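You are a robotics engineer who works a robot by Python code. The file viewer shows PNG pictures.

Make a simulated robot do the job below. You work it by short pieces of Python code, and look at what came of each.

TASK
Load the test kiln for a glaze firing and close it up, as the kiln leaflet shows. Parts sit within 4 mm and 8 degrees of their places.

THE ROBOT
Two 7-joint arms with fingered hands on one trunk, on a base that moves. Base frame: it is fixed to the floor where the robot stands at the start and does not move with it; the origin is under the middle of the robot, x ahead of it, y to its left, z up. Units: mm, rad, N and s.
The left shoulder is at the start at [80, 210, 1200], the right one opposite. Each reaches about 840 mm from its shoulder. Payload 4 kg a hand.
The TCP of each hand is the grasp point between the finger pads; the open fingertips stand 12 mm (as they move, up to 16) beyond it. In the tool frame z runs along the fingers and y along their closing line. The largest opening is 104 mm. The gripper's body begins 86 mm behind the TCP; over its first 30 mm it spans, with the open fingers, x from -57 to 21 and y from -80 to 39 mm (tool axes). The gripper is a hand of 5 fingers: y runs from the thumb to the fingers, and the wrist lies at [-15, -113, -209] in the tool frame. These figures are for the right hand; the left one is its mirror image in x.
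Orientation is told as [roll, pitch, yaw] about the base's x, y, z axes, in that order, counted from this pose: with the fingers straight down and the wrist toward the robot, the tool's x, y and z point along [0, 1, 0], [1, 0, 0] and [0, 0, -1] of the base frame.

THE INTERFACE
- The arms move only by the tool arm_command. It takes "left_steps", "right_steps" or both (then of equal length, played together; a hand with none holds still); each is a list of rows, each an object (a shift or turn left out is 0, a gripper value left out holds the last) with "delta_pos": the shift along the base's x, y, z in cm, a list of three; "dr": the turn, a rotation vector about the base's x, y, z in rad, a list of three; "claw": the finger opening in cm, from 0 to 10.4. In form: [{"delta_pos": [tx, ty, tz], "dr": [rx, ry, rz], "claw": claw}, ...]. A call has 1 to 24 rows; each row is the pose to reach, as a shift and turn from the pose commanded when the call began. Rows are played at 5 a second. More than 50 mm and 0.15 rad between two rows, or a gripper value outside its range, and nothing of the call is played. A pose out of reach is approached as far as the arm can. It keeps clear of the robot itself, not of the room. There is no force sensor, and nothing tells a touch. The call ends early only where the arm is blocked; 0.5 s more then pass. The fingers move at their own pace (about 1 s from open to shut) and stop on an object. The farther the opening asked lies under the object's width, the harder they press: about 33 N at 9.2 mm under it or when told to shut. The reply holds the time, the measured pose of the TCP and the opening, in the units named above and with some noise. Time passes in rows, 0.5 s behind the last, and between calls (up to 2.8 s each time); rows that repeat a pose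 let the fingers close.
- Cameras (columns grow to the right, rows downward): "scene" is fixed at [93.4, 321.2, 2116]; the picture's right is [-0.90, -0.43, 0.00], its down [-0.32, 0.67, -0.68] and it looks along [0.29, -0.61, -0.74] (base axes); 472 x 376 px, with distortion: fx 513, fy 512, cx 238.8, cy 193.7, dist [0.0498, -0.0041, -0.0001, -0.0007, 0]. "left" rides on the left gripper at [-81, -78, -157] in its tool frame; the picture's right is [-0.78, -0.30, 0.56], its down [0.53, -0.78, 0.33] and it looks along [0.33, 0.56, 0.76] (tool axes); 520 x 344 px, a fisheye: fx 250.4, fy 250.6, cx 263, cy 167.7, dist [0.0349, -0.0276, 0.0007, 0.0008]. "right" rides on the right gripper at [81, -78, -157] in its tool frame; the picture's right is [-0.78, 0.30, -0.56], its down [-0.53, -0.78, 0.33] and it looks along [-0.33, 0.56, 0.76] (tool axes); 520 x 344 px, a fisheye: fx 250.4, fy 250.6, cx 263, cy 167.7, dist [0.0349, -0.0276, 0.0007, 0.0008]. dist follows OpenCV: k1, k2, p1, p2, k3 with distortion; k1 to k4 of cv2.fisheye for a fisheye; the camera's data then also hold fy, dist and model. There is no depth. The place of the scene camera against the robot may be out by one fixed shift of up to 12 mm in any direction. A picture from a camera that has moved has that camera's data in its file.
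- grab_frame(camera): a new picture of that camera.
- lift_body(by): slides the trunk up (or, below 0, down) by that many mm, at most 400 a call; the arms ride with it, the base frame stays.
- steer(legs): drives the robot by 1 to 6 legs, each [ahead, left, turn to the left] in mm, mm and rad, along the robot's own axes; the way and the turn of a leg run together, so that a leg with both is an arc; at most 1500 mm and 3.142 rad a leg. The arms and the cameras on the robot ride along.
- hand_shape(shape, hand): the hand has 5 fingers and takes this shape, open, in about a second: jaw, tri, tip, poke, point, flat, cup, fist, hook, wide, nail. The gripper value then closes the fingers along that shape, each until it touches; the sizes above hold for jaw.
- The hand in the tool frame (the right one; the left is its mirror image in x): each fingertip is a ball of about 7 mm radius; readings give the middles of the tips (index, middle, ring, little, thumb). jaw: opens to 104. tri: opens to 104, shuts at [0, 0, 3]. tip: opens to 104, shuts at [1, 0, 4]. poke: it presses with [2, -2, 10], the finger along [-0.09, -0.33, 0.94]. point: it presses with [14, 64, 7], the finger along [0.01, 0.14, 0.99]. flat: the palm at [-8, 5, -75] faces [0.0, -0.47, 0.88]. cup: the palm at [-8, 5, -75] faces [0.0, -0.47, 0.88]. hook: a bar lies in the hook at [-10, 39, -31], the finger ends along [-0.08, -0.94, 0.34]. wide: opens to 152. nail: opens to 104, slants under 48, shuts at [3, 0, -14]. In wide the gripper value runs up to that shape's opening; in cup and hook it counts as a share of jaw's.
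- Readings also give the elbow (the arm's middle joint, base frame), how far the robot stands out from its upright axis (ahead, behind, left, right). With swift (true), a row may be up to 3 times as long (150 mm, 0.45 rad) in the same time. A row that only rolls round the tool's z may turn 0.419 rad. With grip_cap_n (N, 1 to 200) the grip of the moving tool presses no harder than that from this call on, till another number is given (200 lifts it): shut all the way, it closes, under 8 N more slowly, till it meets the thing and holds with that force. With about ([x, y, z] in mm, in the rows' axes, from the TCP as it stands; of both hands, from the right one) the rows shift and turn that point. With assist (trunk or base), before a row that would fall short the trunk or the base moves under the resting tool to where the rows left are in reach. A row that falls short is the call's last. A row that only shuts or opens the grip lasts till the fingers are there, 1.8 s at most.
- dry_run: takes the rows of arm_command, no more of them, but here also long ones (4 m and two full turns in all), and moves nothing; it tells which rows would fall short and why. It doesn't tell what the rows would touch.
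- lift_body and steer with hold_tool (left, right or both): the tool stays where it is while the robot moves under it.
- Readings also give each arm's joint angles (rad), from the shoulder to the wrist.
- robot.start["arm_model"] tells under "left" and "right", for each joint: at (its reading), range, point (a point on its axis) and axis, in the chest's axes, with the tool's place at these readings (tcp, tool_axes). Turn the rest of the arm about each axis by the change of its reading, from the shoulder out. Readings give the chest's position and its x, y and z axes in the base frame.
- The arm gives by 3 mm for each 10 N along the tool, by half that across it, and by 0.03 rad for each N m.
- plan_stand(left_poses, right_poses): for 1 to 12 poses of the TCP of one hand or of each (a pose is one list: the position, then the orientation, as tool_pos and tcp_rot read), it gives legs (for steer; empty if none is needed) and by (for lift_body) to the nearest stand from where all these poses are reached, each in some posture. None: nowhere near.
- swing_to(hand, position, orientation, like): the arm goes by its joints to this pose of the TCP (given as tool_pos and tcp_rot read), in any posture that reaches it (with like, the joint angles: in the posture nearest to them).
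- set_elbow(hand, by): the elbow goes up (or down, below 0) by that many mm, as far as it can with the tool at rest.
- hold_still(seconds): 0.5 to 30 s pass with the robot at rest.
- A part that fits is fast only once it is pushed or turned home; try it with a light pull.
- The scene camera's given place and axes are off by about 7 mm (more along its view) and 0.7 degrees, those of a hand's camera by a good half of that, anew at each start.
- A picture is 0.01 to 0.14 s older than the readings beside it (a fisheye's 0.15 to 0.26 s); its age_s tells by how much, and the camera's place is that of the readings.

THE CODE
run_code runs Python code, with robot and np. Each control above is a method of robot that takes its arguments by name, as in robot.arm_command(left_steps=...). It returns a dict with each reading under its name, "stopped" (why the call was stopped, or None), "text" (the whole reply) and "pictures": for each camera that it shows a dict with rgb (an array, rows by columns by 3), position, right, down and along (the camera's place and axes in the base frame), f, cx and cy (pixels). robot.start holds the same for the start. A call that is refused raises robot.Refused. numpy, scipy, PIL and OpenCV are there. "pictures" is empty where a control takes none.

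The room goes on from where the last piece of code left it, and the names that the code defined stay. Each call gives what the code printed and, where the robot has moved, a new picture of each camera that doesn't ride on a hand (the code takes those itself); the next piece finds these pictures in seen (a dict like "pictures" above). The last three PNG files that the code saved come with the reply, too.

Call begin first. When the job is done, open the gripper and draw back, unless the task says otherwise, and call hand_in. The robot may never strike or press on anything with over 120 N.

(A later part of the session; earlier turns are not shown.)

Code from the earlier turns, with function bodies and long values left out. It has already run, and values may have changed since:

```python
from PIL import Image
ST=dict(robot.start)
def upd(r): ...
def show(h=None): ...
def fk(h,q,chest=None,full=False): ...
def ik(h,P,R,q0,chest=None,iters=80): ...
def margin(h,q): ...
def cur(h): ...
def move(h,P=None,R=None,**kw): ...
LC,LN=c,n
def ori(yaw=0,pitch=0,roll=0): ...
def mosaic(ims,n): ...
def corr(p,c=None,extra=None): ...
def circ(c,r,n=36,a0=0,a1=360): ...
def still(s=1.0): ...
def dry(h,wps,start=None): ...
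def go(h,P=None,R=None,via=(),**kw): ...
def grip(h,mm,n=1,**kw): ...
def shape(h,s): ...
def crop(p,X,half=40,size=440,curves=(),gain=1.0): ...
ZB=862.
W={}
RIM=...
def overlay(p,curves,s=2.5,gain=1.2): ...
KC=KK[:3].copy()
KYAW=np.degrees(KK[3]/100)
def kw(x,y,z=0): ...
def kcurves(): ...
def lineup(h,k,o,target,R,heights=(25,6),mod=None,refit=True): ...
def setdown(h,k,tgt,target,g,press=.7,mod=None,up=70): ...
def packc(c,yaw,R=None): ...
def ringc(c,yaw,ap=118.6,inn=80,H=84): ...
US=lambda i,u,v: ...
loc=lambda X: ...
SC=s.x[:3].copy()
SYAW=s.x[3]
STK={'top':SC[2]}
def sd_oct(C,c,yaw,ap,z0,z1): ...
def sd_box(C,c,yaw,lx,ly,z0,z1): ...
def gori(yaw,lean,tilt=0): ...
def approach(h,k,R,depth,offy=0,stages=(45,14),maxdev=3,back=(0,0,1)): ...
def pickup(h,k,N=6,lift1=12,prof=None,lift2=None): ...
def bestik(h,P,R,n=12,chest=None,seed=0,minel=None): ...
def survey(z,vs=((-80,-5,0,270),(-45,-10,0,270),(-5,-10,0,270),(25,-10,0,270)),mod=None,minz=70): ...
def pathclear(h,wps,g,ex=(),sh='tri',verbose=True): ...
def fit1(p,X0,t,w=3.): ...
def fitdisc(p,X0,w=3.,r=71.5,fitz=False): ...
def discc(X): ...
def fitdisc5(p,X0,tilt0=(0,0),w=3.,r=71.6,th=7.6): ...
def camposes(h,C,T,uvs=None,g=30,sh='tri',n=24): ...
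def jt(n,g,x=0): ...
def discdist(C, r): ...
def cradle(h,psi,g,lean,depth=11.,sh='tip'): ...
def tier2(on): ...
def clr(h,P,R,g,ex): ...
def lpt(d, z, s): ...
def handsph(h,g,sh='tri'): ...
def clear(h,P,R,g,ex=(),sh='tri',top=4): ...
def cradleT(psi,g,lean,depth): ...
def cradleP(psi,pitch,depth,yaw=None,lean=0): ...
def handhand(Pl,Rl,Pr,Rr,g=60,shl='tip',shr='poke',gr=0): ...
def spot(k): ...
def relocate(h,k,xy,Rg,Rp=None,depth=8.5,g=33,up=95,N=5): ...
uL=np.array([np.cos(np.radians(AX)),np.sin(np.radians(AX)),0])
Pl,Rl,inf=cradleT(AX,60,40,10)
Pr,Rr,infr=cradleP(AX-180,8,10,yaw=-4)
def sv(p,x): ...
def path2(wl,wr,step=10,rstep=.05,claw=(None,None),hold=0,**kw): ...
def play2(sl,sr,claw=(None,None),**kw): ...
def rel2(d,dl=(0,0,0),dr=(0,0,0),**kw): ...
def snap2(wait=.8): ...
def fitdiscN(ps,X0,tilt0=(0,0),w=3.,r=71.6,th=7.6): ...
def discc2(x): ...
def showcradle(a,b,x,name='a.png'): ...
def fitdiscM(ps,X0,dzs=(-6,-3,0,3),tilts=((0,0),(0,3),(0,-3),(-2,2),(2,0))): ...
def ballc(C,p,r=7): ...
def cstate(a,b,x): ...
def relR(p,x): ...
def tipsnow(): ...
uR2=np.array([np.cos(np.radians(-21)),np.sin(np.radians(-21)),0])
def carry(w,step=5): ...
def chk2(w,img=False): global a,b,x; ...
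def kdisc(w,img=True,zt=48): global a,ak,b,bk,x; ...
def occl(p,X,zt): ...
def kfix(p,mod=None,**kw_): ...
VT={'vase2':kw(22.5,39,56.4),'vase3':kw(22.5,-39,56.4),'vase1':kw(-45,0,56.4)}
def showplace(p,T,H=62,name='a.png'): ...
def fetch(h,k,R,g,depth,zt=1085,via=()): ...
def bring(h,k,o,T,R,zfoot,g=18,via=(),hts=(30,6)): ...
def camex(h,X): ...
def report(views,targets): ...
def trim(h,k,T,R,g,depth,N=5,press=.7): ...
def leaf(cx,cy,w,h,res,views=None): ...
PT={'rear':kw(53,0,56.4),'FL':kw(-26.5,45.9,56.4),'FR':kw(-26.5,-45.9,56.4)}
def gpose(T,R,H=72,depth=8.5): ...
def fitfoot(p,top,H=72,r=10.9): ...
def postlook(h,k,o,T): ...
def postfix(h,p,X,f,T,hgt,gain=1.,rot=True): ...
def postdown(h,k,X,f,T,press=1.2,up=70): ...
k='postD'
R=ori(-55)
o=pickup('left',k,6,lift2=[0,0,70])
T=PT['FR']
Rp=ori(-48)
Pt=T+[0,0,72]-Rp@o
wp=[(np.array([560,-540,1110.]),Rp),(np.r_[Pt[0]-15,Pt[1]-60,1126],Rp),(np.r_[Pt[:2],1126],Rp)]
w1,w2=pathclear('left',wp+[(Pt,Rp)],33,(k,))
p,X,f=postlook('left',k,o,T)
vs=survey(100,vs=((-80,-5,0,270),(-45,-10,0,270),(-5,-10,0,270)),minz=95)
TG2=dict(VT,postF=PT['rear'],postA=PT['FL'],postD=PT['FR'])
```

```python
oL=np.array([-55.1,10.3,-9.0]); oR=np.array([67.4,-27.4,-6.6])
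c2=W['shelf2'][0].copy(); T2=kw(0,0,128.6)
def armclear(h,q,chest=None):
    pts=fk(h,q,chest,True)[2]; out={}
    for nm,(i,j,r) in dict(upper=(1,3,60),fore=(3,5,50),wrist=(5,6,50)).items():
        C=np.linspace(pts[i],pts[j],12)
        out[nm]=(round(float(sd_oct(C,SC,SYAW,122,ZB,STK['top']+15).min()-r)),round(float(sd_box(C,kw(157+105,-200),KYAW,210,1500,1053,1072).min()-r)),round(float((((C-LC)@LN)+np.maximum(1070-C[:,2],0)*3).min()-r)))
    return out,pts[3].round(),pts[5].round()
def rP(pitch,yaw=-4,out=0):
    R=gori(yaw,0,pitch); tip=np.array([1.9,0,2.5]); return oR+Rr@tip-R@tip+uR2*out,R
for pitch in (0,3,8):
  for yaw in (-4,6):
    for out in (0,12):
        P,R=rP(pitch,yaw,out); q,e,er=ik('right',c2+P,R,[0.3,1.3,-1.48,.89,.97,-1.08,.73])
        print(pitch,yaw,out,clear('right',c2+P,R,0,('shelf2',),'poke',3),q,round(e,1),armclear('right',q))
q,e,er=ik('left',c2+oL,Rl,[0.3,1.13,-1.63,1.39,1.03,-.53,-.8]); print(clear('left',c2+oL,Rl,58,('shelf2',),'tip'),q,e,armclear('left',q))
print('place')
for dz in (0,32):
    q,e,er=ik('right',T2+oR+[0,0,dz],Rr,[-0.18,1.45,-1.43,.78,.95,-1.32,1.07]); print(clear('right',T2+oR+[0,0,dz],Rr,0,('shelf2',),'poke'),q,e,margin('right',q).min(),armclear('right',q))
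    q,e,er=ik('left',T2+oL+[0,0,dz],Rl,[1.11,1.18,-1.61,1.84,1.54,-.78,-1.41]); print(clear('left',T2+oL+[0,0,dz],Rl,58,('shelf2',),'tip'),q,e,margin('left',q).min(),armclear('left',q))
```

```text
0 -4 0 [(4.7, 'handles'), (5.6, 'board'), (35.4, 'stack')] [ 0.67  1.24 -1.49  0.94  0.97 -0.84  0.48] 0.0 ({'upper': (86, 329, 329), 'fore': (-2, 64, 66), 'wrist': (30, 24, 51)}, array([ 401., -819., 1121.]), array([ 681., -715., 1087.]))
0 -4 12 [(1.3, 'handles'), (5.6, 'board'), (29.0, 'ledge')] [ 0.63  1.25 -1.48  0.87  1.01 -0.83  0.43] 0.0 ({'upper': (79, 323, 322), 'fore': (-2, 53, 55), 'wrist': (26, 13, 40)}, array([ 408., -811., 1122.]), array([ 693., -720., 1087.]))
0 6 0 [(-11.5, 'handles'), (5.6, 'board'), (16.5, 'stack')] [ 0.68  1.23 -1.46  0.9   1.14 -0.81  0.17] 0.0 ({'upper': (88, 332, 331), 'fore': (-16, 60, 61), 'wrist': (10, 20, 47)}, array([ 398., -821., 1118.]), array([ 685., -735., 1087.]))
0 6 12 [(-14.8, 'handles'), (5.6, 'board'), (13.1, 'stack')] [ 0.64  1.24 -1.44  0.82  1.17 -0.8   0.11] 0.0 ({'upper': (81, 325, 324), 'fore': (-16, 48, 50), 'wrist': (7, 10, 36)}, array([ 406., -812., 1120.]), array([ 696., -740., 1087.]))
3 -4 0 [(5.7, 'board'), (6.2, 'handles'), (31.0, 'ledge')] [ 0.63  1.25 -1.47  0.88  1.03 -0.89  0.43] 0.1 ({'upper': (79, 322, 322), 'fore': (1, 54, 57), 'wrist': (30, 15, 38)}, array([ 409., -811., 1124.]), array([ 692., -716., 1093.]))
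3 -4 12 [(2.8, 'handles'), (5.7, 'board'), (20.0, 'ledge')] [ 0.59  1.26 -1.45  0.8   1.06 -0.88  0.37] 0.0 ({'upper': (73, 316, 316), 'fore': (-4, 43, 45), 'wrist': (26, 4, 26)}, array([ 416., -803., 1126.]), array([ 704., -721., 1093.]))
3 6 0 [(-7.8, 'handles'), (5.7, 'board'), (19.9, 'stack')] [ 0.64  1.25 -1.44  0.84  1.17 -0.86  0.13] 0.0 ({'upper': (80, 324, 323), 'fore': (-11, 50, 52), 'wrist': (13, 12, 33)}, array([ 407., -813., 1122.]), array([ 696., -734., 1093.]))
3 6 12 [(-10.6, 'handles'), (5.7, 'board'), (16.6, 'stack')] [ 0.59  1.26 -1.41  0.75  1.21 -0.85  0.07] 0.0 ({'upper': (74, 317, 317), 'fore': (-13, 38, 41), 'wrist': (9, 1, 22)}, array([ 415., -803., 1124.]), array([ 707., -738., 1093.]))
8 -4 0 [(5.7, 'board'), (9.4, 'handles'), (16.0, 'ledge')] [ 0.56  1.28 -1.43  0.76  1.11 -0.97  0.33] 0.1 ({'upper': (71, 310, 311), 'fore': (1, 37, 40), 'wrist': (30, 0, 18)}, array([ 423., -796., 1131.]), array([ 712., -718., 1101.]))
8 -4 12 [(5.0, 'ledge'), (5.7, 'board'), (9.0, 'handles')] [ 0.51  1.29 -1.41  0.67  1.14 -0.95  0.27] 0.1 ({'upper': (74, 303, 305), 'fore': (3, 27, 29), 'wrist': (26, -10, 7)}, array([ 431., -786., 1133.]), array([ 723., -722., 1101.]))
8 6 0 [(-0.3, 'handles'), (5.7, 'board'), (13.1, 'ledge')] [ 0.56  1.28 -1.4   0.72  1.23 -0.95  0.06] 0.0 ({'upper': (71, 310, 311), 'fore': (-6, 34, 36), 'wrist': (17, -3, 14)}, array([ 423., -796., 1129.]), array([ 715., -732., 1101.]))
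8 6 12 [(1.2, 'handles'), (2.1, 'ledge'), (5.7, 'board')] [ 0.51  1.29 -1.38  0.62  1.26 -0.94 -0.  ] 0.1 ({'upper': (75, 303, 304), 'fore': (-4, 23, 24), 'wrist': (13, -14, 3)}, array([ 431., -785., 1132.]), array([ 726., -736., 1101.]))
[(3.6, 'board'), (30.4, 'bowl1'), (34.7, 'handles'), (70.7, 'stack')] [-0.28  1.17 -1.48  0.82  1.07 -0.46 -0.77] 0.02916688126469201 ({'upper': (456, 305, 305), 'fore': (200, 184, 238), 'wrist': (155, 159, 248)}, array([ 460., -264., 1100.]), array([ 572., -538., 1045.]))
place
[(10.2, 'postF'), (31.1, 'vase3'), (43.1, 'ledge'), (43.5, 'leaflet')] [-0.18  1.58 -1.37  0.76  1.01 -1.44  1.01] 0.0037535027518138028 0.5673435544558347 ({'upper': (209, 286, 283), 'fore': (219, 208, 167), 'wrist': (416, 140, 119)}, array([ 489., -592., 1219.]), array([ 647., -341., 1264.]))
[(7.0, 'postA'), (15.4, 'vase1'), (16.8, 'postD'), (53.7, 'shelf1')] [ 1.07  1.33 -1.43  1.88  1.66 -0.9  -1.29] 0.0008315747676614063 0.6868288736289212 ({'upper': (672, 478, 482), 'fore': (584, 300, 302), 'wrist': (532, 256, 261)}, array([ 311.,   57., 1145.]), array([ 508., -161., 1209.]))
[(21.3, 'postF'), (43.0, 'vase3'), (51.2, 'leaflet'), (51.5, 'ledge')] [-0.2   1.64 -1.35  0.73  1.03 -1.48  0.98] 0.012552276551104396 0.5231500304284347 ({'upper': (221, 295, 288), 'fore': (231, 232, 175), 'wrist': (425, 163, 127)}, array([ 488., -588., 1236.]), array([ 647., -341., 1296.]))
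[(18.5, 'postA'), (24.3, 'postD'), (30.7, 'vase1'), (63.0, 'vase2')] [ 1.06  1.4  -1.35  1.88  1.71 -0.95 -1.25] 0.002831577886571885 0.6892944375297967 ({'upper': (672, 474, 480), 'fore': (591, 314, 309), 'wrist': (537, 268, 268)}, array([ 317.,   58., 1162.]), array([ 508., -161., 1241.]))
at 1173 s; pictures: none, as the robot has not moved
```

```python
for pitch in (4,8):
  for yaw in (-14,-22,-30):
    for out in (0,11):
        P,R=rP(pitch,yaw,out); q,e,er=ik('right',c2+P,R,[0.3,1.45,-1.9,.89,1.3,-1.08,.73])
        print(pitch,yaw,out,clear('right',c2+P,R,0,('shelf2',),'poke',4)[:4],q,round(e,1),armclear('right',q))
for yaw in (-14,-22,-30):
    P,R=rP(8,yaw)
    for dz in (0,32):
        q,e,er=ik('right',T2+P+[0,0,dz],R,[-0.18,1.45,-1.43,.78,.95,-1.32,1.07]); print(yaw,clear('right',T2+P+[0,0,dz],R,0,('shelf2',),'poke',3),q,round(e,1),margin('right',q).min().round(2),armclear('right',q),handhand(T2+oL,Rl,T2+P,R))
```

```text
4 -14 0 [(5.7, 'board'), (21.0, 'handles'), (24.7, 'ledge'), (41.3, 'leaflet')] [ 0.57  1.44 -1.87  0.88  1.25 -0.8   0.78] 0.0 ({'upper': (91, 315, 316), 'fore': (17, 52, 55), 'wrist': (40, 14, 36)}, array([ 431., -806., 1187.]), array([ 696., -699., 1094.]))
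4 -14 11 [(5.7, 'board'), (14.2, 'ledge'), (17.9, 'handles'), (31.1, 'leaflet')] [ 0.54  1.43 -1.85  0.81  1.28 -0.8   0.72] 0.0 ({'upper': (90, 310, 312), 'fore': (17, 42, 44), 'wrist': (37, 4, 26)}, array([ 435., -798., 1184.]), array([ 706., -703., 1094.]))
4 -22 0 [(5.7, 'board'), (11.8, 'ledge'), (31.0, 'handles'), (40.6, 'leaflet')] [ 0.54  1.46 -1.89  0.88  1.2  -0.86  0.97] 0.0 ({'upper': (95, 312, 312), 'fore': (28, 51, 54), 'wrist': (49, 14, 36)}, array([ 437., -798., 1192.]), array([ 698., -685., 1094.]))
4 -22 11 [(1.4, 'ledge'), (5.7, 'board'), (29.6, 'handles'), (30.3, 'leaflet')] [ 0.51  1.44 -1.88  0.8   1.23 -0.85  0.92] 0.0 ({'upper': (94, 307, 308), 'fore': (28, 41, 43), 'wrist': (46, 4, 25)}, array([ 441., -791., 1188.]), array([ 708., -689., 1094.]))
4 -30 0 [(-1.7, 'ledge'), (5.7, 'board'), (37.1, 'handles'), (38.2, 'leaflet')] [ 0.5   1.46 -1.91  0.86  1.16 -0.93  1.14] 0.0 ({'upper': (99, 307, 307), 'fore': (39, 48, 51), 'wrist': (58, 13, 34)}, array([ 443., -789., 1194.]), array([ 702., -672., 1094.]))
4 -30 11 [(-11.8, 'ledge'), (5.7, 'board'), (27.9, 'leaflet'), (39.3, 'handles')] [ 0.47  1.45 -1.9   0.79  1.19 -0.92  1.09] 0.0 ({'upper': (98, 302, 303), 'fore': (35, 38, 41), 'wrist': (54, 3, 23)}, array([ 447., -781., 1190.]), array([ 712., -676., 1094.]))
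8 -14 0 [(5.7, 'board'), (12.4, 'ledge'), (20.7, 'handles'), (29.1, 'leaflet')] [ 0.53  1.43 -1.82  0.78  1.34 -0.87  0.65] 0.0 ({'upper': (91, 309, 310), 'fore': (21, 39, 41), 'wrist': (38, 2, 20)}, array([ 437., -796., 1184.]), array([ 711., -703., 1101.]))
8 -14 11 [(1.9, 'ledge'), (5.7, 'board'), (18.9, 'leaflet'), (19.4, 'handles')] [ 0.5   1.42 -1.8   0.7   1.37 -0.87  0.59] 0.1 ({'upper': (91, 303, 305), 'fore': (21, 29, 31), 'wrist': (35, -8, 10)}, array([ 443., -787., 1180.]), array([ 721., -707., 1101.]))
8 -22 0 [(-0.1, 'ledge'), (5.7, 'board'), (28.8, 'leaflet'), (29.7, 'handles')] [ 0.51  1.44 -1.85  0.78  1.29 -0.91  0.85] 0.0 ({'upper': (94, 306, 307), 'fore': (29, 38, 41), 'wrist': (45, 3, 20)}, array([ 442., -790., 1187.]), array([ 713., -691., 1101.]))
8 -22 11 [(-10.6, 'ledge'), (5.7, 'board'), (18.6, 'leaflet'), (28.8, 'handles')] [ 0.47  1.43 -1.83  0.7   1.32 -0.91  0.79] 0.0 ({'upper': (95, 301, 302), 'fore': (27, 29, 31), 'wrist': (42, -7, 10)}, array([ 447., -781., 1184.]), array([ 723., -695., 1101.]))
8 -30 0 [(-13.2, 'ledge'), (5.7, 'board'), (27.1, 'leaflet'), (37.4, 'handles')] [ 0.48  1.45 -1.87  0.77  1.26 -0.96  1.02] 0.0 ({'upper': (98, 302, 303), 'fore': (35, 36, 39), 'wrist': (53, 3, 19)}, array([ 447., -782., 1190.]), array([ 715., -680., 1101.]))
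8 -30 11 [(-23.5, 'ledge'), (5.7, 'board'), (16.9, 'leaflet'), (38.3, 'handles')] [ 0.44  1.44 -1.85  0.69  1.28 -0.96  0.96] 0.0 ({'upper': (98, 297, 298), 'fore': (35, 27, 29), 'wrist': (49, -7, 8)}, array([ 452., -773., 1186.]), array([ 726., -684., 1101.]))
-14 [(10.0, 'postF'), (30.9, 'vase3'), (45.5, 'ledge')] [-0.24  1.59 -1.39  0.7   0.98 -1.5   1.16] 0.0 0.5 ({'upper': (222, 290, 287), 'fore': (232, 209, 169), 'wrist': (425, 142, 122)}, array([ 486., -577., 1222.]), array([ 647., -326., 1264.])) 72.5
-14 [(21.1, 'postF'), (42.9, 'vase3'), (53.5, 'leaflet')] [-0.25  1.65 -1.37  0.67  1.   -1.55  1.13] 0.0 0.46 ({'upper': (233, 299, 292), 'fore': (243, 233, 176), 'wrist': (434, 165, 129)}, array([ 485., -573., 1239.]), array([ 647., -326., 1296.])) 72.5
-22 [(9.8, 'postF'), (30.9, 'vase3'), (48.2, 'ledge')] [-0.28  1.6  -1.39  0.64  0.96 -1.55  1.28] 0.0 0.45 ({'upper': (234, 295, 291), 'fore': (244, 208, 168), 'wrist': (432, 142, 122)}, array([ 483., -563., 1224.]), array([ 648., -315., 1264.])) 72.1
-22 [(21.0, 'postF'), (42.9, 'vase3'), (56.0, 'ledge')] [-0.3   1.66 -1.38  0.61  0.98 -1.59  1.24] 0.0 0.41 ({'upper': (245, 304, 297), 'fore': (255, 233, 176), 'wrist': (441, 165, 130)}, array([ 482., -559., 1241.]), array([ 648., -315., 1296.])) 72.1
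-30 [(9.6, 'postF'), (30.8, 'vase3'), (50.9, 'vase2')] [-0.34  1.61 -1.4   0.56  0.94 -1.6   1.38] 0.1 0.41 ({'upper': (247, 300, 296), 'fore': (257, 207, 166), 'wrist': (439, 142, 122)}, array([ 479., -547., 1226.]), array([ 651., -303., 1264.])) 73.0
-30 [(20.9, 'postF'), (42.8, 'vase3'), (58.6, 'leaflet')] [-0.35  1.66 -1.39  0.52  0.96 -1.64  1.34] 0.1 0.37 ({'upper': (260, 310, 303), 'fore': (270, 232, 174), 'wrist': (447, 165, 130)}, array([ 477., -543., 1243.]), array([ 651., -303., 1296.])) 73.0
at 1173 s; pictures: none, as the robot has not moved
```

```python
shape('left','tip'); grip('left',60); shape('right','poke')
P,R=rP(2,-13,10); Pin=c2+P; Rin=R
wr=[(np.array([450,-740,1040.]),ori(5)),(np.array([600,-640,1050.]),Rin),(np.array([715,-660,1000.]),Rin),(np.array([735,-680,930.]),Rin)]
w1,w2=pathclear('right',wr+[(np.r_[Pin[:2],905],Rin),(Pin,Rin)],0,('shelf2',),'poke'); print(dry('right',wr))
wl=[(np.array([560,-330,1130.]),gori(-70,15)),(np.array([560,-480,1050.]),Rl),(c2+oL+uL*45+[0,0,70],Rl)]
pathclear('left',wl+[(c2+oL+uL*45+[0,0,3],Rl),(c2+oL+uL*13+[0,0,2],Rl)],60,('shelf2',),'tip'); print(dry('left',wl))
for hz in (70,2): print(clear('left',c2+oL+uL*45+[0,0,hz],Rl,60,(),'tip'))
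go('right',*wr[-2],via=wr[:-2]); show('right'); print(armclear('right',np.array(ST['right_joint angles'])))
```

```text
hand (5.6, 'board', array([ 805., -712.,  878.])) arm (-6, 'leaflet', array([ 805., -712.,  878.])) jmargin 0.08 q [ 0.54  1.1  -1.1   0.86  0.64 -1.03  0.51]
(True, 'every row is in reach')
hand (2.8, 'bowl1', array([ 629., -663.,  878.])) arm (15, 'parts', array([ 661., -669.,  878.])) jmargin 0.42 q [-0.25  1.28 -1.74  0.9   1.09 -0.38 -0.52]
(True, 'every row is in reach')
[(43.7, 'handles'), (53.0, 'shelf2'), (57.6, 'bowl1'), (73.6, 'board')]
[(2.0, 'bowl1'), (5.6, 'board'), (27.5, 'shelf2'), (43.7, 'handles')]
right [ 712.7 -659.9 1000. ] [  0.2   2.2 -12.8] gap 0.2 q [ 0.72  1.22 -1.16  1.49  0.71 -1.5   0.78] elb [ 387.9 -828.2 1103.2]
base [110.5, -420.8, -0.0] chest [113.0, -419.3, 1215.1] t 1180.8
({'upper': (95, 340, 337), 'fore': (80, 192, 177), 'wrist': (104, 128, 124)}, array([ 388., -825., 1104.]), array([ 604., -648., 1216.]))
at 1181 s; pictures: scene
```

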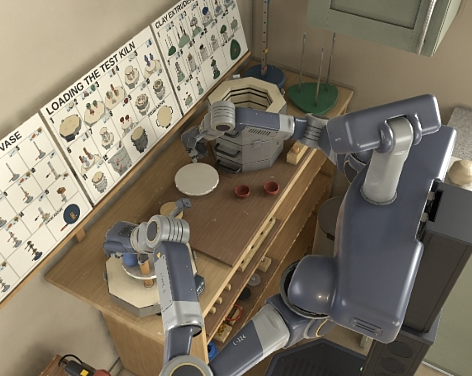

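```python
r=upd(robot.set_elbow(hand='right',by=110)); show('right'); print(r['text'][:120])
wl[-1]=(c2+oL+uL*27+[0,0,50],Rl)
w1,w2=pathclear('left',wl+[(c2+oL+uL*27+[0,0,3],Rl)],60,(),'tip'); print(handhand(*wl[-1],*cur('right')))
assert w1[0]>4
go('left',*wl[-1],via=wl[:-1]); show('left')
a,b=snap2(); x,e,n=fitdiscM([a,b],c2+[0,0,8],dzs=(-2,0,2),tilts=((0,0),)); print(x.round(1),e,n)
ledge=np.array([kw(157,y,z-KC[2]) for y in np.arange(-520,-250,8) for z in (1054,1071)])
Image.fromarray(np.hstack([crop(corr(a),x[:3]+uL*30,110,700,[discc2(x)],1.3),overlay(corr(b),[discc2(x),ledge])[:,:,:] if False else crop(corr(b),x[:3]+[30,0,40],170,700,[discc2(x),ledge],1.3)])).save('a.png')
```

```text
right [ 714.3 -659.6 1001. ] [  0.1   2.2 -12.9] gap 0.2 q [ 0.79  1.47 -1.46  1.49  0.96 -1.3   0.96] elb [ 384.4 -855.3 1181.3]
base [110.5, -420.8, -0.0] chest [114.8, -420.1, 1216.2] t 1181.8
t: 1181.8
left_tool_pos: [640.2, -214.1, 1114.8]
left_tcp_rot: [-0.001, -0.176, -0.083]
left_finger_gap: 60.8
left_shape
hand (6.6, 'board', array([ 647., -666.,  878.])) arm (16, 'parts', array([ 647., -666.,  878.])) jmargin 0.41 q [-0.22  1.26 -1.7   0.99  0.94 -0.43 -0.42]
41.0
left [ 647.8 -664.5  926. ] [  39.9    0.1 -100.2] gap 60.5 q [-0.18  1.33 -1.65  1.09  0.99 -0.53 -0.44] elb [ 479.5 -241.5 1144.5]
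base [110.5, -420.8, -0.0] chest [115.5, -421.7, 1217.8] t 1187.0
[ 727.7 -679.3  893.7   -0.3   -0.1] 0.13 [53, 66]
at 1188 s; pictures: scene, a.png
```

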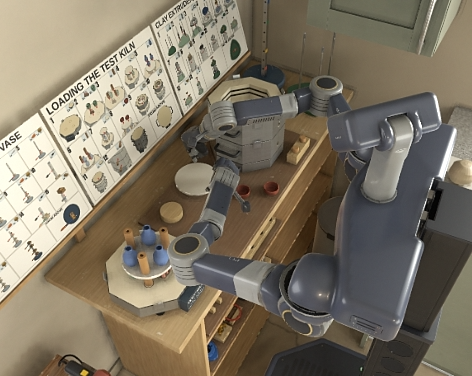

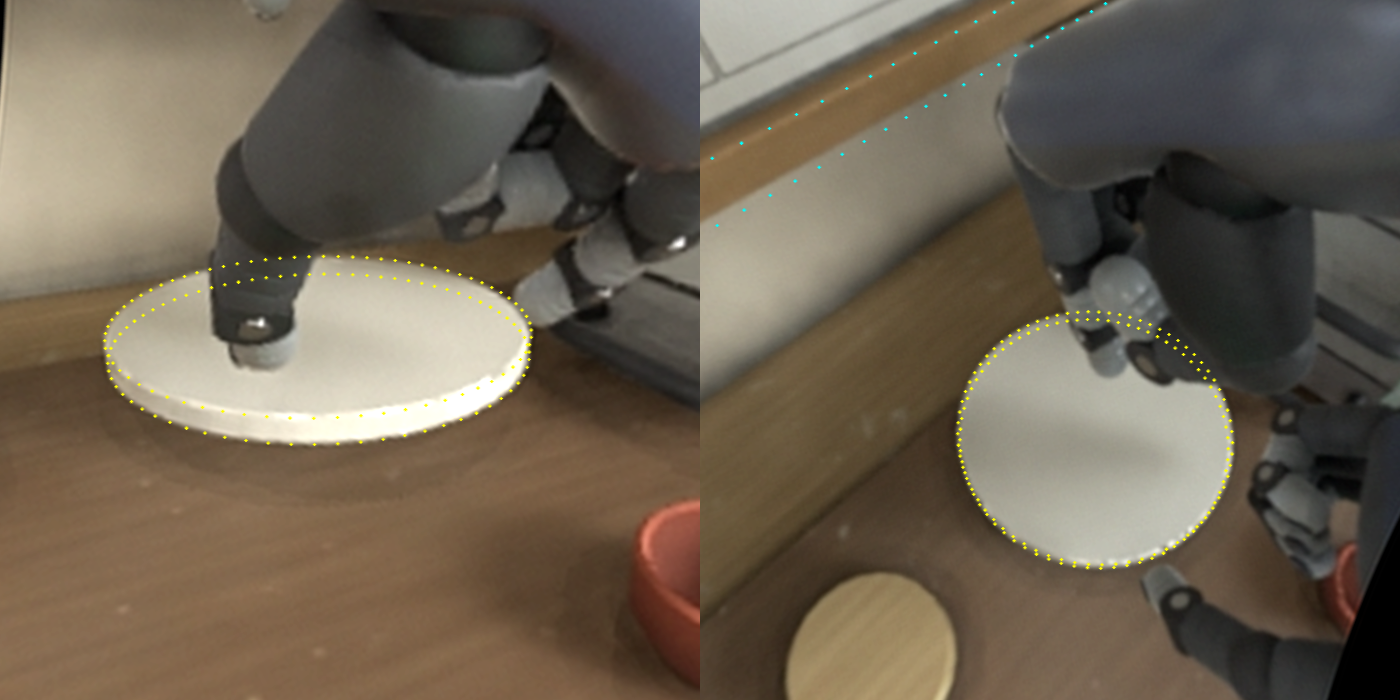

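```python
c2=np.array([728.0,-680.0,884.8]); W['shelf2'][0]=c2.copy()
move('left',c2+oL+uL*27+[0,0,12],Rl,step=10); move('left',c2+oL+uL*27+[0,0,1.5],Rl,step=4)
P,R=rP(2,-13,10); Pin=c2+P
q=np.array(ST['right_joint angles'])
wr=[(np.array([735,-680,930.]),Rin),(np.array([770,-697,908.]),Rin),(np.r_[Pin[:2],903],Rin)]
for P_,R_ in wr+[(Pin,Rin)]:
    q,e,er=ik('right',P_,R_,q); print(P_.round(),clear('right',P_,R_,0,(),'poke',3),armclear('right',q))
go('right',*wr[1],via=wr[:1],step=12); print(armclear('right',np.array(ST['right_joint angles'])))
go('right',*wr[2],step=6); print(armclear('right',np.array(ST['right_joint angles']))); show('right')
a,b=snap2(); x,e,n=fitdiscM([a,b],c2+[0,0,8],dzs=(-2,0,2),tilts=((0,0),)); print(x.round(1),e,n); cstate(a,b,x); showcradle(a,b,x)
```

```text
[ 735. -680.  930.] [(26.9, 'shelf2'), (32.8, 'handles'), (38.0, 'ledge')] ({'upper': (113, 347, 349), 'fore': (56, 133, 134), 'wrist': (65, 80, 82)}, array([ 390., -852., 1172.]), array([ 628., -671., 1143.]))
[ 770. -697.  908.] [(4.9, 'shelf2'), (25.5, 'handles'), (35.7, 'board')] ({'upper': (96, 332, 333), 'fore': (28, 92, 94), 'wrist': (50, 43, 50)}, array([ 405., -836., 1161.]), array([ 663., -688., 1121.]))
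[ 804. -711.  903.] [(4.6, 'shelf2'), (16.7, 'ledge'), (22.0, 'leaflet')] ({'upper': (81, 315, 317), 'fore': (17, 57, 58), 'wrist': (38, 8, 18)}, array([ 422., -816., 1159.]), array([ 697., -702., 1116.]))
[ 804. -711.  878.] [(2.6, 'shelf2'), (5.9, 'board'), (18.0, 'handles')] ({'upper': (75, 313, 314), 'fore': (6, 50, 52), 'wrist': (38, 11, 33)}, array([ 423., -811., 1147.]), array([ 697., -702., 1091.]))
({'upper': (98, 334, 336), 'fore': (31, 96, 98), 'wrist': (51, 47, 50)}, array([ 401., -837., 1159.]), array([ 659., -687., 1123.]))
({'upper': (82, 318, 320), 'fore': (19, 62, 63), 'wrist': (39, 12, 20)}, array([ 418., -817., 1155.]), array([ 694., -701., 1118.]))
right [ 802.3 -710.6  902.5] [  0.3   2.2 -12.7] gap 0.2 q [ 0.62  1.36 -1.58  0.94  1.02 -0.94  0.71] elb [ 415.3 -817.9 1158.2]
base [110.5, -420.8, -0.0] chest [114.0, -422.2, 1218.2] t 1194.8
[ 727.9 -680.2  892.9   -0.1    0.3] 0.12 [39, 56]
   right [ 802.2 -711.2  903.5] dev [-2.  -0.2  0.5] min d 3.8 0 tips r,z,ang [[81.0, 15.8, -21.2]]
   left [ 646.7 -665.9  877.6] dev [ 0.3 -0.9  0.3] min d 12.5 0 tips r,z,ang [[87.9, -10.9, -165.2], [89.1, -9.4, 144.2]]
at 1196 s; pictures: scene, a.png
```

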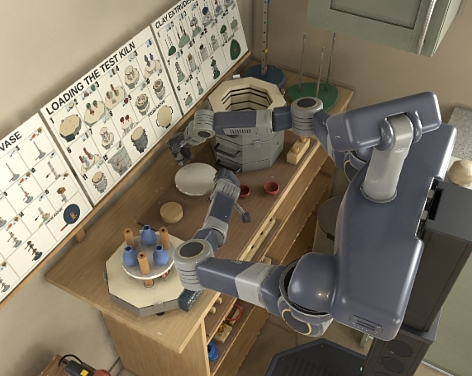

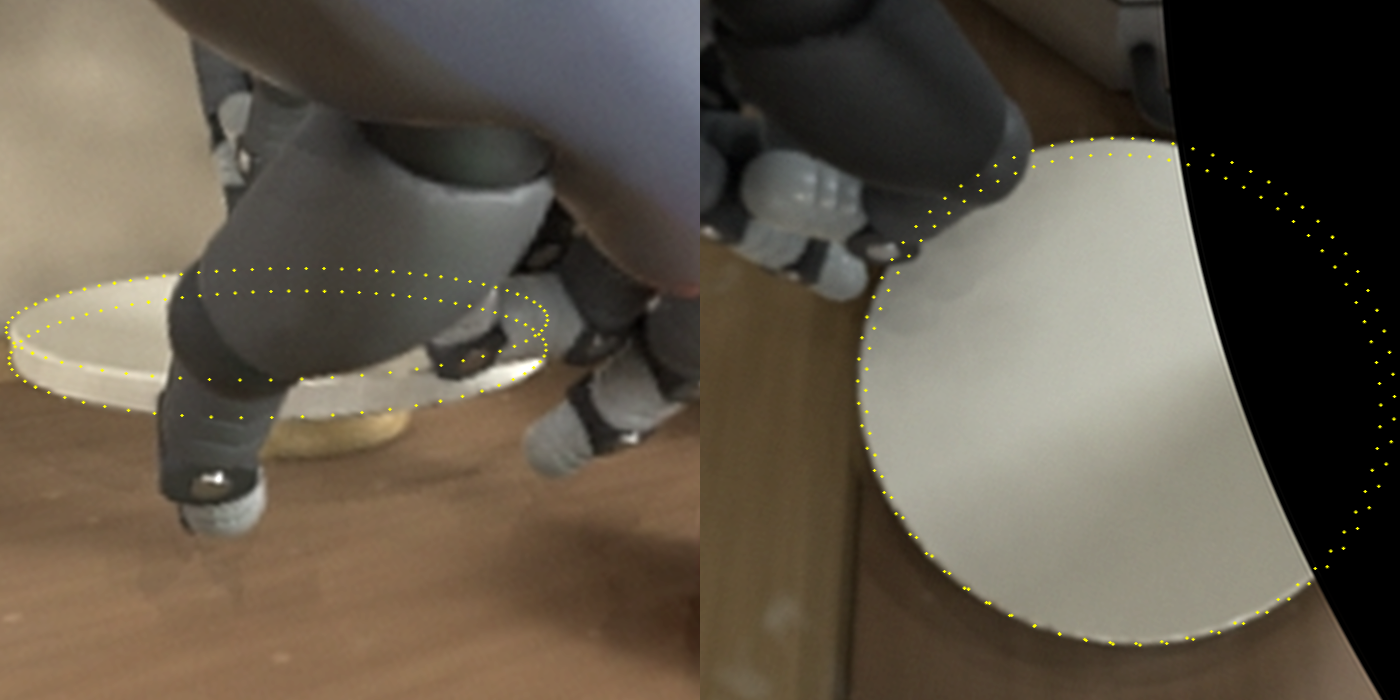

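```python
r=upd(robot.set_elbow(hand='right',by=45)); show('right'); print(armclear('right',np.array(ST['right_joint angles'])))
Pn=cur('right')[0]+uR2*1.5
move('right',Pn,Rin,step=2); move('right',np.r_[Pn[:2],885],Rin,step=4)
move('right',np.r_[Pn[:2]-uR2[:2]*3,Pin[2]-.3],Rin,step=2.5)
print(armclear('right',np.array(ST['right_joint angles'])))
a,b=snap2(); x,e,n=fitdiscM([a,b],c2+[0,0,8],dzs=(-2,0,2),tilts=((0,0),)); print(x.round(1),e,n); cstate(a,b,x); tipsnow(); showcradle(a,b,x)
```

```text
right [ 801.8 -710.9  902.2] [  0.2   2.2 -12.8] gap 0.2 q [ 0.6   1.47 -1.83  0.94  1.22 -0.81  0.78] elb [ 427.9 -814.4 1199.1]
base [110.5, -420.8, -0.0] chest [112.5, -421.2, 1223.6] t 1196.7
({'upper': (103, 323, 324), 'fore': (30, 63, 64), 'wrist': (39, 14, 21)}, array([ 426., -814., 1199.]), array([ 692., -700., 1117.]))
({'upper': (92, 318, 319), 'fore': (16, 57, 59), 'wrist': (40, 17, 40)}, array([ 427., -811., 1184.]), array([ 691., -699., 1093.]))
[ 728.4 -680.1  893.1   -0.4    0.5] 0.12 [39, 50]
   right [ 801.7 -710.2  879.1] dev [-1.1  0.2  1.2] min d 2.4 3 tips r,z,ang [[79.9, -8.7, -20.7]]
   left [ 646.7 -666.   877.6] dev [ 0.4 -1.   0.3] min d 12.8 0 tips r,z,ang [[88.3, -11.3, -165.2], [89.5, -9.5, 144.4]]
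 [1.9, 1.0, 3.1] [0.2, 36.9, 4.0] [0.4, -38.8, 2.7] 60.5 0.2
at 1201 s; pictures: scene, a.png
```

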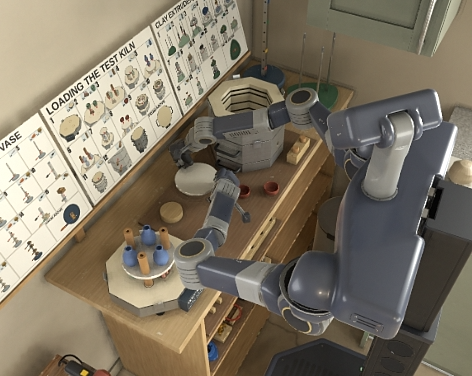

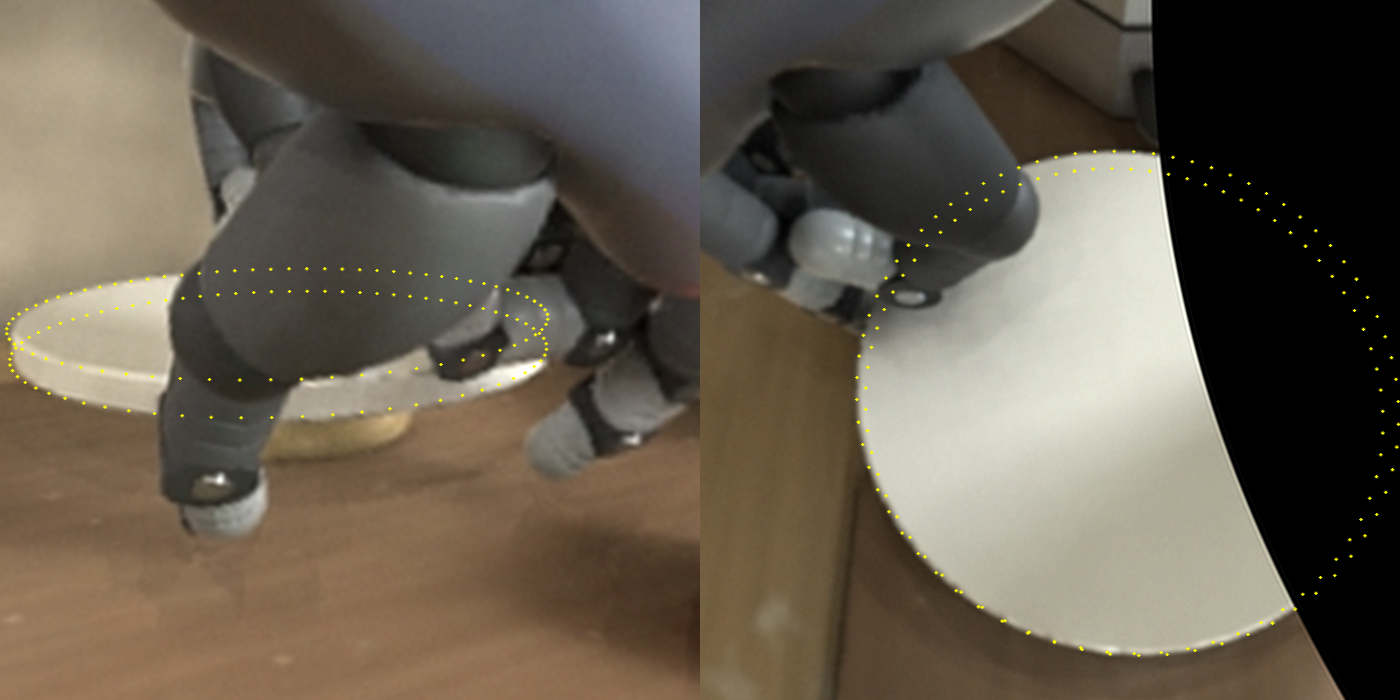

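```python
c2n=c2-uR2*12
move('left',c2n+oL+uL*4+[0,0,1],Rl,step=3)
P,R=rP(5,-13,0); move('right',c2-uR2*3+P+[0,0,-1.5],R,step=1.5,rstep=.01)
a,b=snap2(); x,e,n=fitdiscM([a,b],c2-uR2*2+[0,0,8],dzs=(-2,0,2),tilts=((0,0),)); print(x.round(1),e,n); cstate(a,b,x); tipsnow()
P,R=rP(8,-13,0); print(clear('right',c2-uR2*10+P,R,0,('shelf2',),'poke'))
move('right',c2-uR2*10+P+[0,0,-2],R,step=1.5,rstep=.01)
a,b=snap2(); x,e,n=fitdiscM([a,b],x[:3]-uR2*6,dzs=(-2,0,2),tilts=((0,0),(0,-2))); print(x.round(1),e,n); cstate(a,b,x); tipsnow(); showcradle(a,b,x)
print(armclear('right',np.array(ST['right_joint angles'])))
```

```text
[ 722.9 -677.8  892.3   -0.9    0.6] 0.13 [35, 53]
   right [ 791.6 -706.6  877.3] dev [-0.5 -0.3  0.6] min d -1.3 5 tips r,z,ang [[74.1, -9.7, -21.6]]
   left [ 658.7 -664.8  875.8] dev [ 1.  -0.1 -1. ] min d 1.8 2 tips r,z,ang [[71.8, -12.6, -160.8], [75.1, -10.1, 137.2]]
 [1.3, -0.1, 3.0] [0.2, 36.9, 4.0] [0.4, -38.8, 2.7] 60.5 0.2
[(6.0, 'board'), (22.3, 'handles'), (24.2, 'ledge'), (39.1, 'leaflet')]
[ 716.2 -675.3  892.7   -0.9   -0.7] 0.13 [36, 52]
   right [ 785.7 -704.1  875.9] dev [-0.  -0.2 -0.3] min d 0.9 6 tips r,z,ang [[71.1, -11.9, -20.1]]
   left [ 658.2 -664.9  875.8] dev [ 0.5 -0.2 -1. ] min d -3.3 3 tips r,z,ang [[67.3, -11.5, -157.1], [70.1, -10.1, 136.5]]
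 [3.4, -3.0, 2.4] [0.2, 36.9, 4.0] [-1.1, -38.3, 2.4] 60.0 0.2
({'upper': (88, 313, 314), 'fore': (20, 51, 53), 'wrist': (44, 14, 32)}, array([ 432., -807., 1183.]), array([ 699., -696., 1100.]))
at 1207 s; pictures: scene, a.png
```

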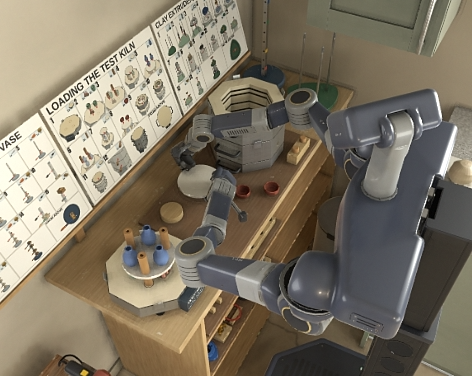

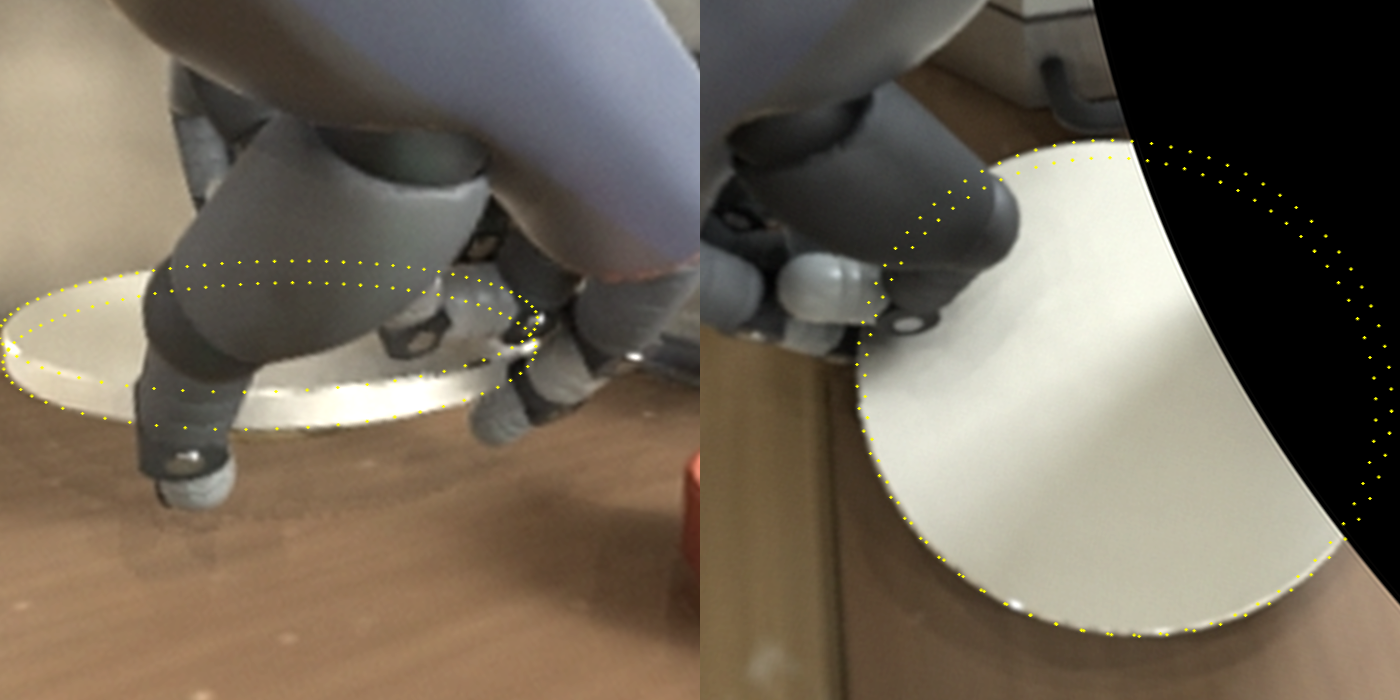

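```python
rel2((0,0,0),dl=-uL*3+[0,0,.5],dr=-uR2*1.5+[0,0,.5],step=1)
a,b=snap2(); x,e,n=fitdiscM([a,b],x[:3]); print(x.round(1),e,n,relR(b,x)); cstate(a,b,x); tipsnow()
rel2((0,0,9),step=2)
for i in range(3):
    still(3); tipsnow()
    a,b=snap2(.5); x,e,n=fitdiscM([a,b],[716,-675,903]); print(x.round(1),e,n,relR(b,x)); cstate(a,b,x)
showcradle(a,b,x)
```

```text
[ 714.  -675.2  896.3    2.1   -1. ] 0.12 [35, 51] [ 12.  -76.8  -9.4]
   right [ 784.2 -703.7  876.7] dev [-0.2 -0.4 -0. ] min d -0.8 33 tips r,z,ang [[68.6, -11.1, -19.6]]
   left [ 659.6 -665.6  876.8] dev [-1.1 -0.4 -0.5] min d -2.6 5 tips r,z,ang [[64.9, -12.3, -154.4], [64.6, -14.6, 134.9]]
 [4.8, -6.5, 0.0] [0.2, 36.9, 4.0] [0.5, -38.0, 3.3] 60.5 0.2
 [2.7, 3.3, 3.5] [-0.3, 32.1, 4.3] [-1.5, -32.7, 2.6] 51.9 0.2
[ 718.5 -677.7  904.    -2.4    2.2] 0.12 [33, 53] [ 11.1 -70.6  -7.8]
   right [ 783.1 -704.   886.6] dev [-1.2 -0.7  0.9] min d -4.6 6 tips r,z,ang [[71.2, -10.8, -19.3]]
   left [ 662.  -666.   885.8] dev [ 1.3 -0.8 -0.5] min d -1.8 4 tips r,z,ang [[62.7, -16.6, -161.2], [67.8, -12.6, 136.2]]
 [2.7, -5.0, 0.7] [-0.9, 36.5, 4.2] [-2.1, -38.1, 3.0] 58.5 0.2
[ 714.8 -675.2  906.5   -1.3    0.1] 0.11 [34, 52] [ 12.8 -75.7  -9.5]
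   right [ 783.7 -704.2  886.8] dev [-0.7 -0.9  1.1] min d -0.9 33 tips r,z,ang [[67.7, -11.6, -20.5]]
   left [ 662.2 -665.9  887.1] dev [ 1.5 -0.6  0.8] min d -4.8 5 tips r,z,ang [[62.8, -15.9, -155.1], [65.7, -14.3, 133.9]]
 [3.0, -2.8, 2.2] [-0.9, 36.5, 4.2] [-2.1, -38.1, 3.0] 58.5 0.2
[ 713.9 -675.   906.4   -1.4    0.8] 0.12 [35, 52] [ 12.7 -76.5  -8.7]
   right [ 783.7 -704.2  887.3] dev [-0.7 -0.9  1.6] min d 0.3 33 tips r,z,ang [[73.5, -12.3, -20.2]]
   left [ 662.  -666.1  887.1] dev [ 1.2 -0.8  0.8] min d -5.0 5 tips r,z,ang [[62.0, -16.5, -154.5], [64.8, -14.6, 133.5]]
at 1221 s; pictures: scene, a.png
```

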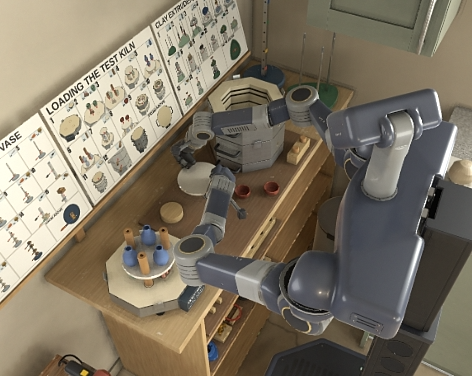

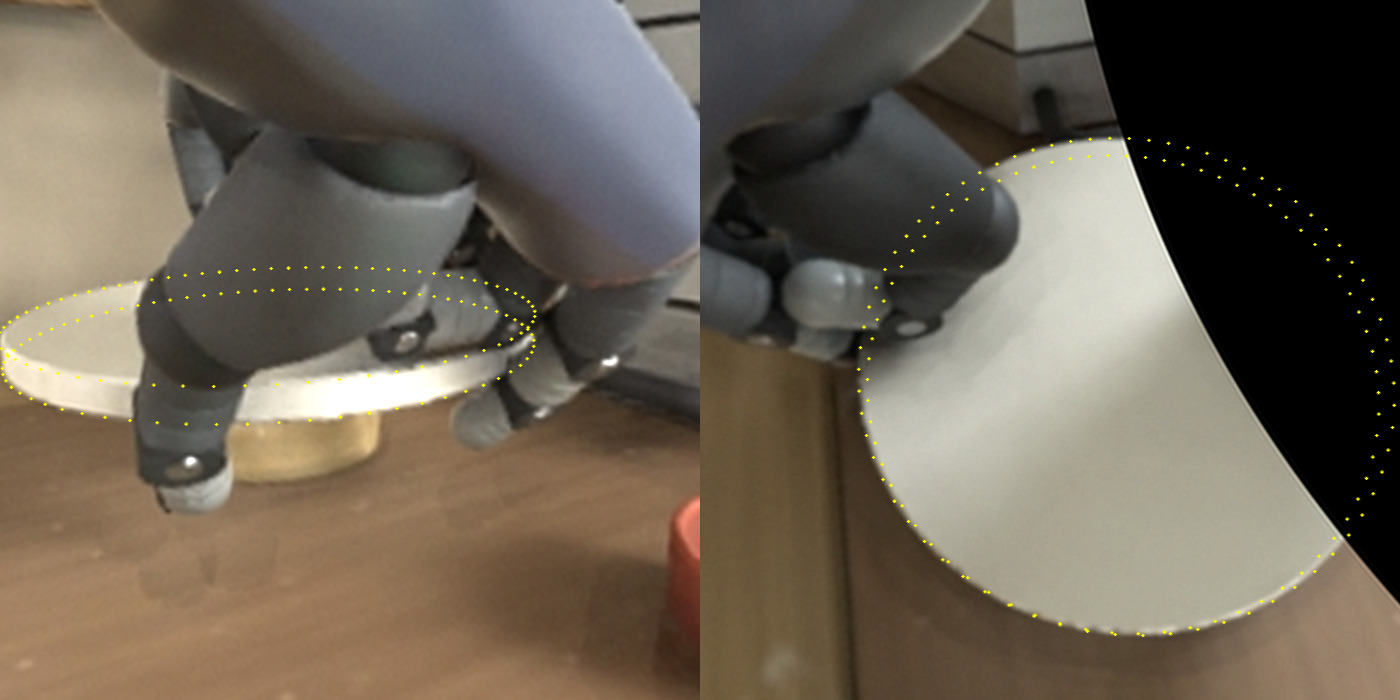

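```python
rel2((0,0,-9),step=2)
rel2((0,0,0),dl=uL*5+[0,0,-.5],dr=uR2*11,step=1.2)
still(4); tipsnow()
a,b=snap2(); x,e,n=fitdiscM([a,b],[716,-675,893]); print(x.round(1),e,n,relR(b,x)); cstate(a,b,x); tipsnow()
showcradle(a,b,x)
c2n=np.r_[x[:2],884.8]
for pitch in (10,11,12):
    P,R=rP(pitch,-11,2); q,e,er=ik('right',c2n+P,R,ST['right_joint angles']); print(pitch,clear('right',c2n+P+[0,0,10],R,0,('shelf2',),'poke'),armclear('right',q))
    q,e,er=ik('right',T2+P+[0,0,32],R,[-0.24,1.65,-1.39,0.7,0.98,-1.5,1.16]); print('   ',q,e,clear('right',T2+P,R,0,('shelf2',),'poke'))
```

```text
[2.9, -0.2, 3.3] [0.0, 35.7, 4.1] [-0.8, -37.7, 2.4] 58.2 0.2
[ 715.5 -675.   892.6   -0.6    0.3] 0.13 [34, 52] [ 13.5 -84.   -3. ]
   right [ 793.1 -706.7  878.1] dev [-1.5  0.5  1.4] min d 4.8 33 tips r,z,ang [[82.8, -9.6, -20.2]]
   left [ 658.  -663.8  875.6] dev [ 2.2  0.6 -1.2] min d -2.2 4 tips r,z,ang [[65.7, -12.7, -158.4], [69.5, -11.1, 135.9]]
 [2.9, -0.2, 3.3] [0.0, 35.7, 4.1] [-0.8, -37.7, 2.4] 58.2 0.2
10 [(16.1, 'board'), (20.1, 'ledge'), (22.8, 'handles'), (25.7, 'leaflet')] ({'upper': (87, 310, 312), 'fore': (19, 43, 45), 'wrist': (40, 7, 21)}, array([ 435., -803., 1182.]), array([ 708., -703., 1104.]))
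    [-0.24  1.65 -1.36  0.67  1.04 -1.53  1.06] 0.017786585109675655 [(11.6, 'postF'), (32.6, 'vase3'), (41.1, 'ledge'), (43.0, 'leaflet')]
11 [(16.1, 'board'), (17.5, 'ledge'), (22.7, 'leaflet'), (23.3, 'handles')] ({'upper': (87, 308, 310), 'fore': (20, 40, 42), 'wrist': (39, 4, 17)}, array([ 437., -800., 1181.]), array([ 712., -704., 1105.]))
    [-0.24  1.65 -1.36  0.64  1.05 -1.53  1.05] 0.0312408424112167 [(11.6, 'postF'), (32.6, 'vase3'), (40.3, 'ledge'), (42.4, 'leaflet')]
12 [(15.0, 'ledge'), (16.1, 'board'), (19.8, 'leaflet'), (23.9, 'handles')] ({'upper': (88, 306, 308), 'fore': (21, 37, 38), 'wrist': (39, 1, 14)}, array([ 439., -796., 1181.]), array([ 716., -705., 1106.]))
    [-0.25  1.65 -1.35  0.61  1.06 -1.54  1.03] 0.05288273157521761 [(11.6, 'postF'), (32.6, 'vase3'), (39.5, 'ledge'), (41.6, 'leaflet')]
at 1230 s; pictures: scene, a.png
```

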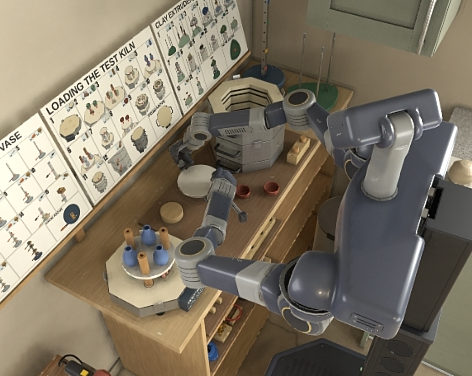

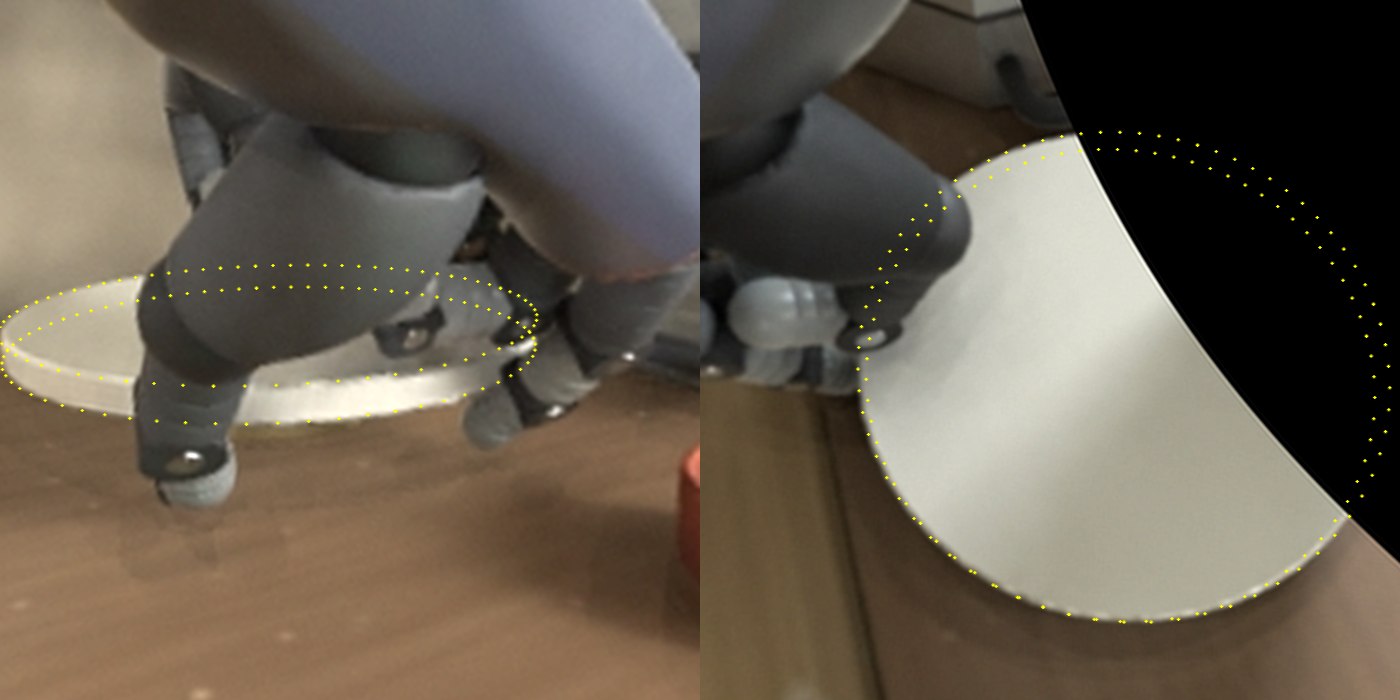

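```python
P0,R0c=cur('right'); tip=np.array([1.9,0,2.5]); Rr2=gori(-11,0,10); tp=P0+R0c@tip
move('right',tp-uR2*4-R0c@tip,R0c,step=2)
move('right',tp-uR2*9.5-Rr2@tip+[0,0,.3],Rr2,step=1.2,rstep=.008)
a,b=snap2(); x,e,n=fitdiscM([a,b],x[:3]); print(x.round(1),e,n,relR(b,x)); cstate(a,b,x); tipsnow()
rel2((-3,0,9),dr=-uR2*2.5,step=1.5)
for i in range(3):
    still(3); tipsnow()
    a,b=snap2(.5); x,e,n=fitdiscM([a,b],[711,-675,902]); print(x.round(1),e,n,relR(b,x)); cstate(a,b,x)
showcradle(a,b,x)
```

```text
[ 715.7 -675.3  892.3   -0.5    0.2] 0.11 [34, 54] [ 14.2 -74.2  -2.2]
   right [ 784.4 -703.2  877.3] dev [-1.5  0.7  0.3] min d -1.1 5 tips r,z,ang [[74.0, -10.4, -20.4]]
   left [ 658.  -663.8  875.6] dev [ 2.2  0.6 -1.2] min d -2.3 3 tips r,z,ang [[65.8, -12.2, -158.7], [69.9, -10.8, 135.9]]
 [2.0, 0.9, 3.2] [0.0, 35.7, 4.1] [-0.8, -37.7, 2.4] 58.2 0.2
 [2.0, 0.9, 3.2] [-0.9, 36.5, 3.6] [-1.8, -38.0, 2.4] 58.5 0.2
[ 710.8 -675.3  899.9   -1.6    0.6] 0.13 [31, 54] [ 14.4 -74.3  -1.2]
   right [ 779.6 -703.4  885.8] dev [-0.9 -0.4 -0.1] min d -1.4 4 tips r,z,ang [[74.3, -9.4, -20.2]]
   left [ 654.1 -663.7  885.6] dev [ 1.3  0.6 -0.2] min d -4.6 3 tips r,z,ang [[65.8, -10.9, -158.5], [70.2, -8.4, 135.2]]
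 [1.8, 1.9, 4.2] [0.3, 35.7, 3.7] [-1.8, -38.0, 2.4] 58.5 0.2
[ 711.6 -674.9  899.4   -1.     1.8] 0.11 [32, 55] [ 14.1 -73.2  -1.2]
   right [ 779.5 -702.5  885.5] dev [-1.1  0.5 -0.5] min d -3.1 3 tips r,z,ang [[75.2, -8.5, -19.8]]
   left [ 654.4 -664.2  885.6] dev [ 1.6  0.1 -0.2] min d -4.3 3 tips r,z,ang [[65.1, -10.8, -157.8], [69.5, -9.6, 135.9]]
 [2.2, 2.7, 4.0] [0.3, 35.7, 3.7] [-1.8, -38.0, 2.4] 58.5 0.2
[ 711.9 -675.1  899.2   -0.8    2.1] 0.13 [32, 55] [ 14.  -72.8  -1. ]
   right [ 779.5 -702.5  885.6] dev [-1.1  0.5 -0.4] min d -3.7 3 tips r,z,ang [[74.9, -7.8, -19.7]]
   left [ 654.3 -664.3  885.5] dev [ 1.6  0.  -0.3] min d -3.9 3 tips r,z,ang [[65.4, -10.9, -157.9], [69.7, -9.8, 136.0]]
at 1246 s; pictures: scene, a.png
```

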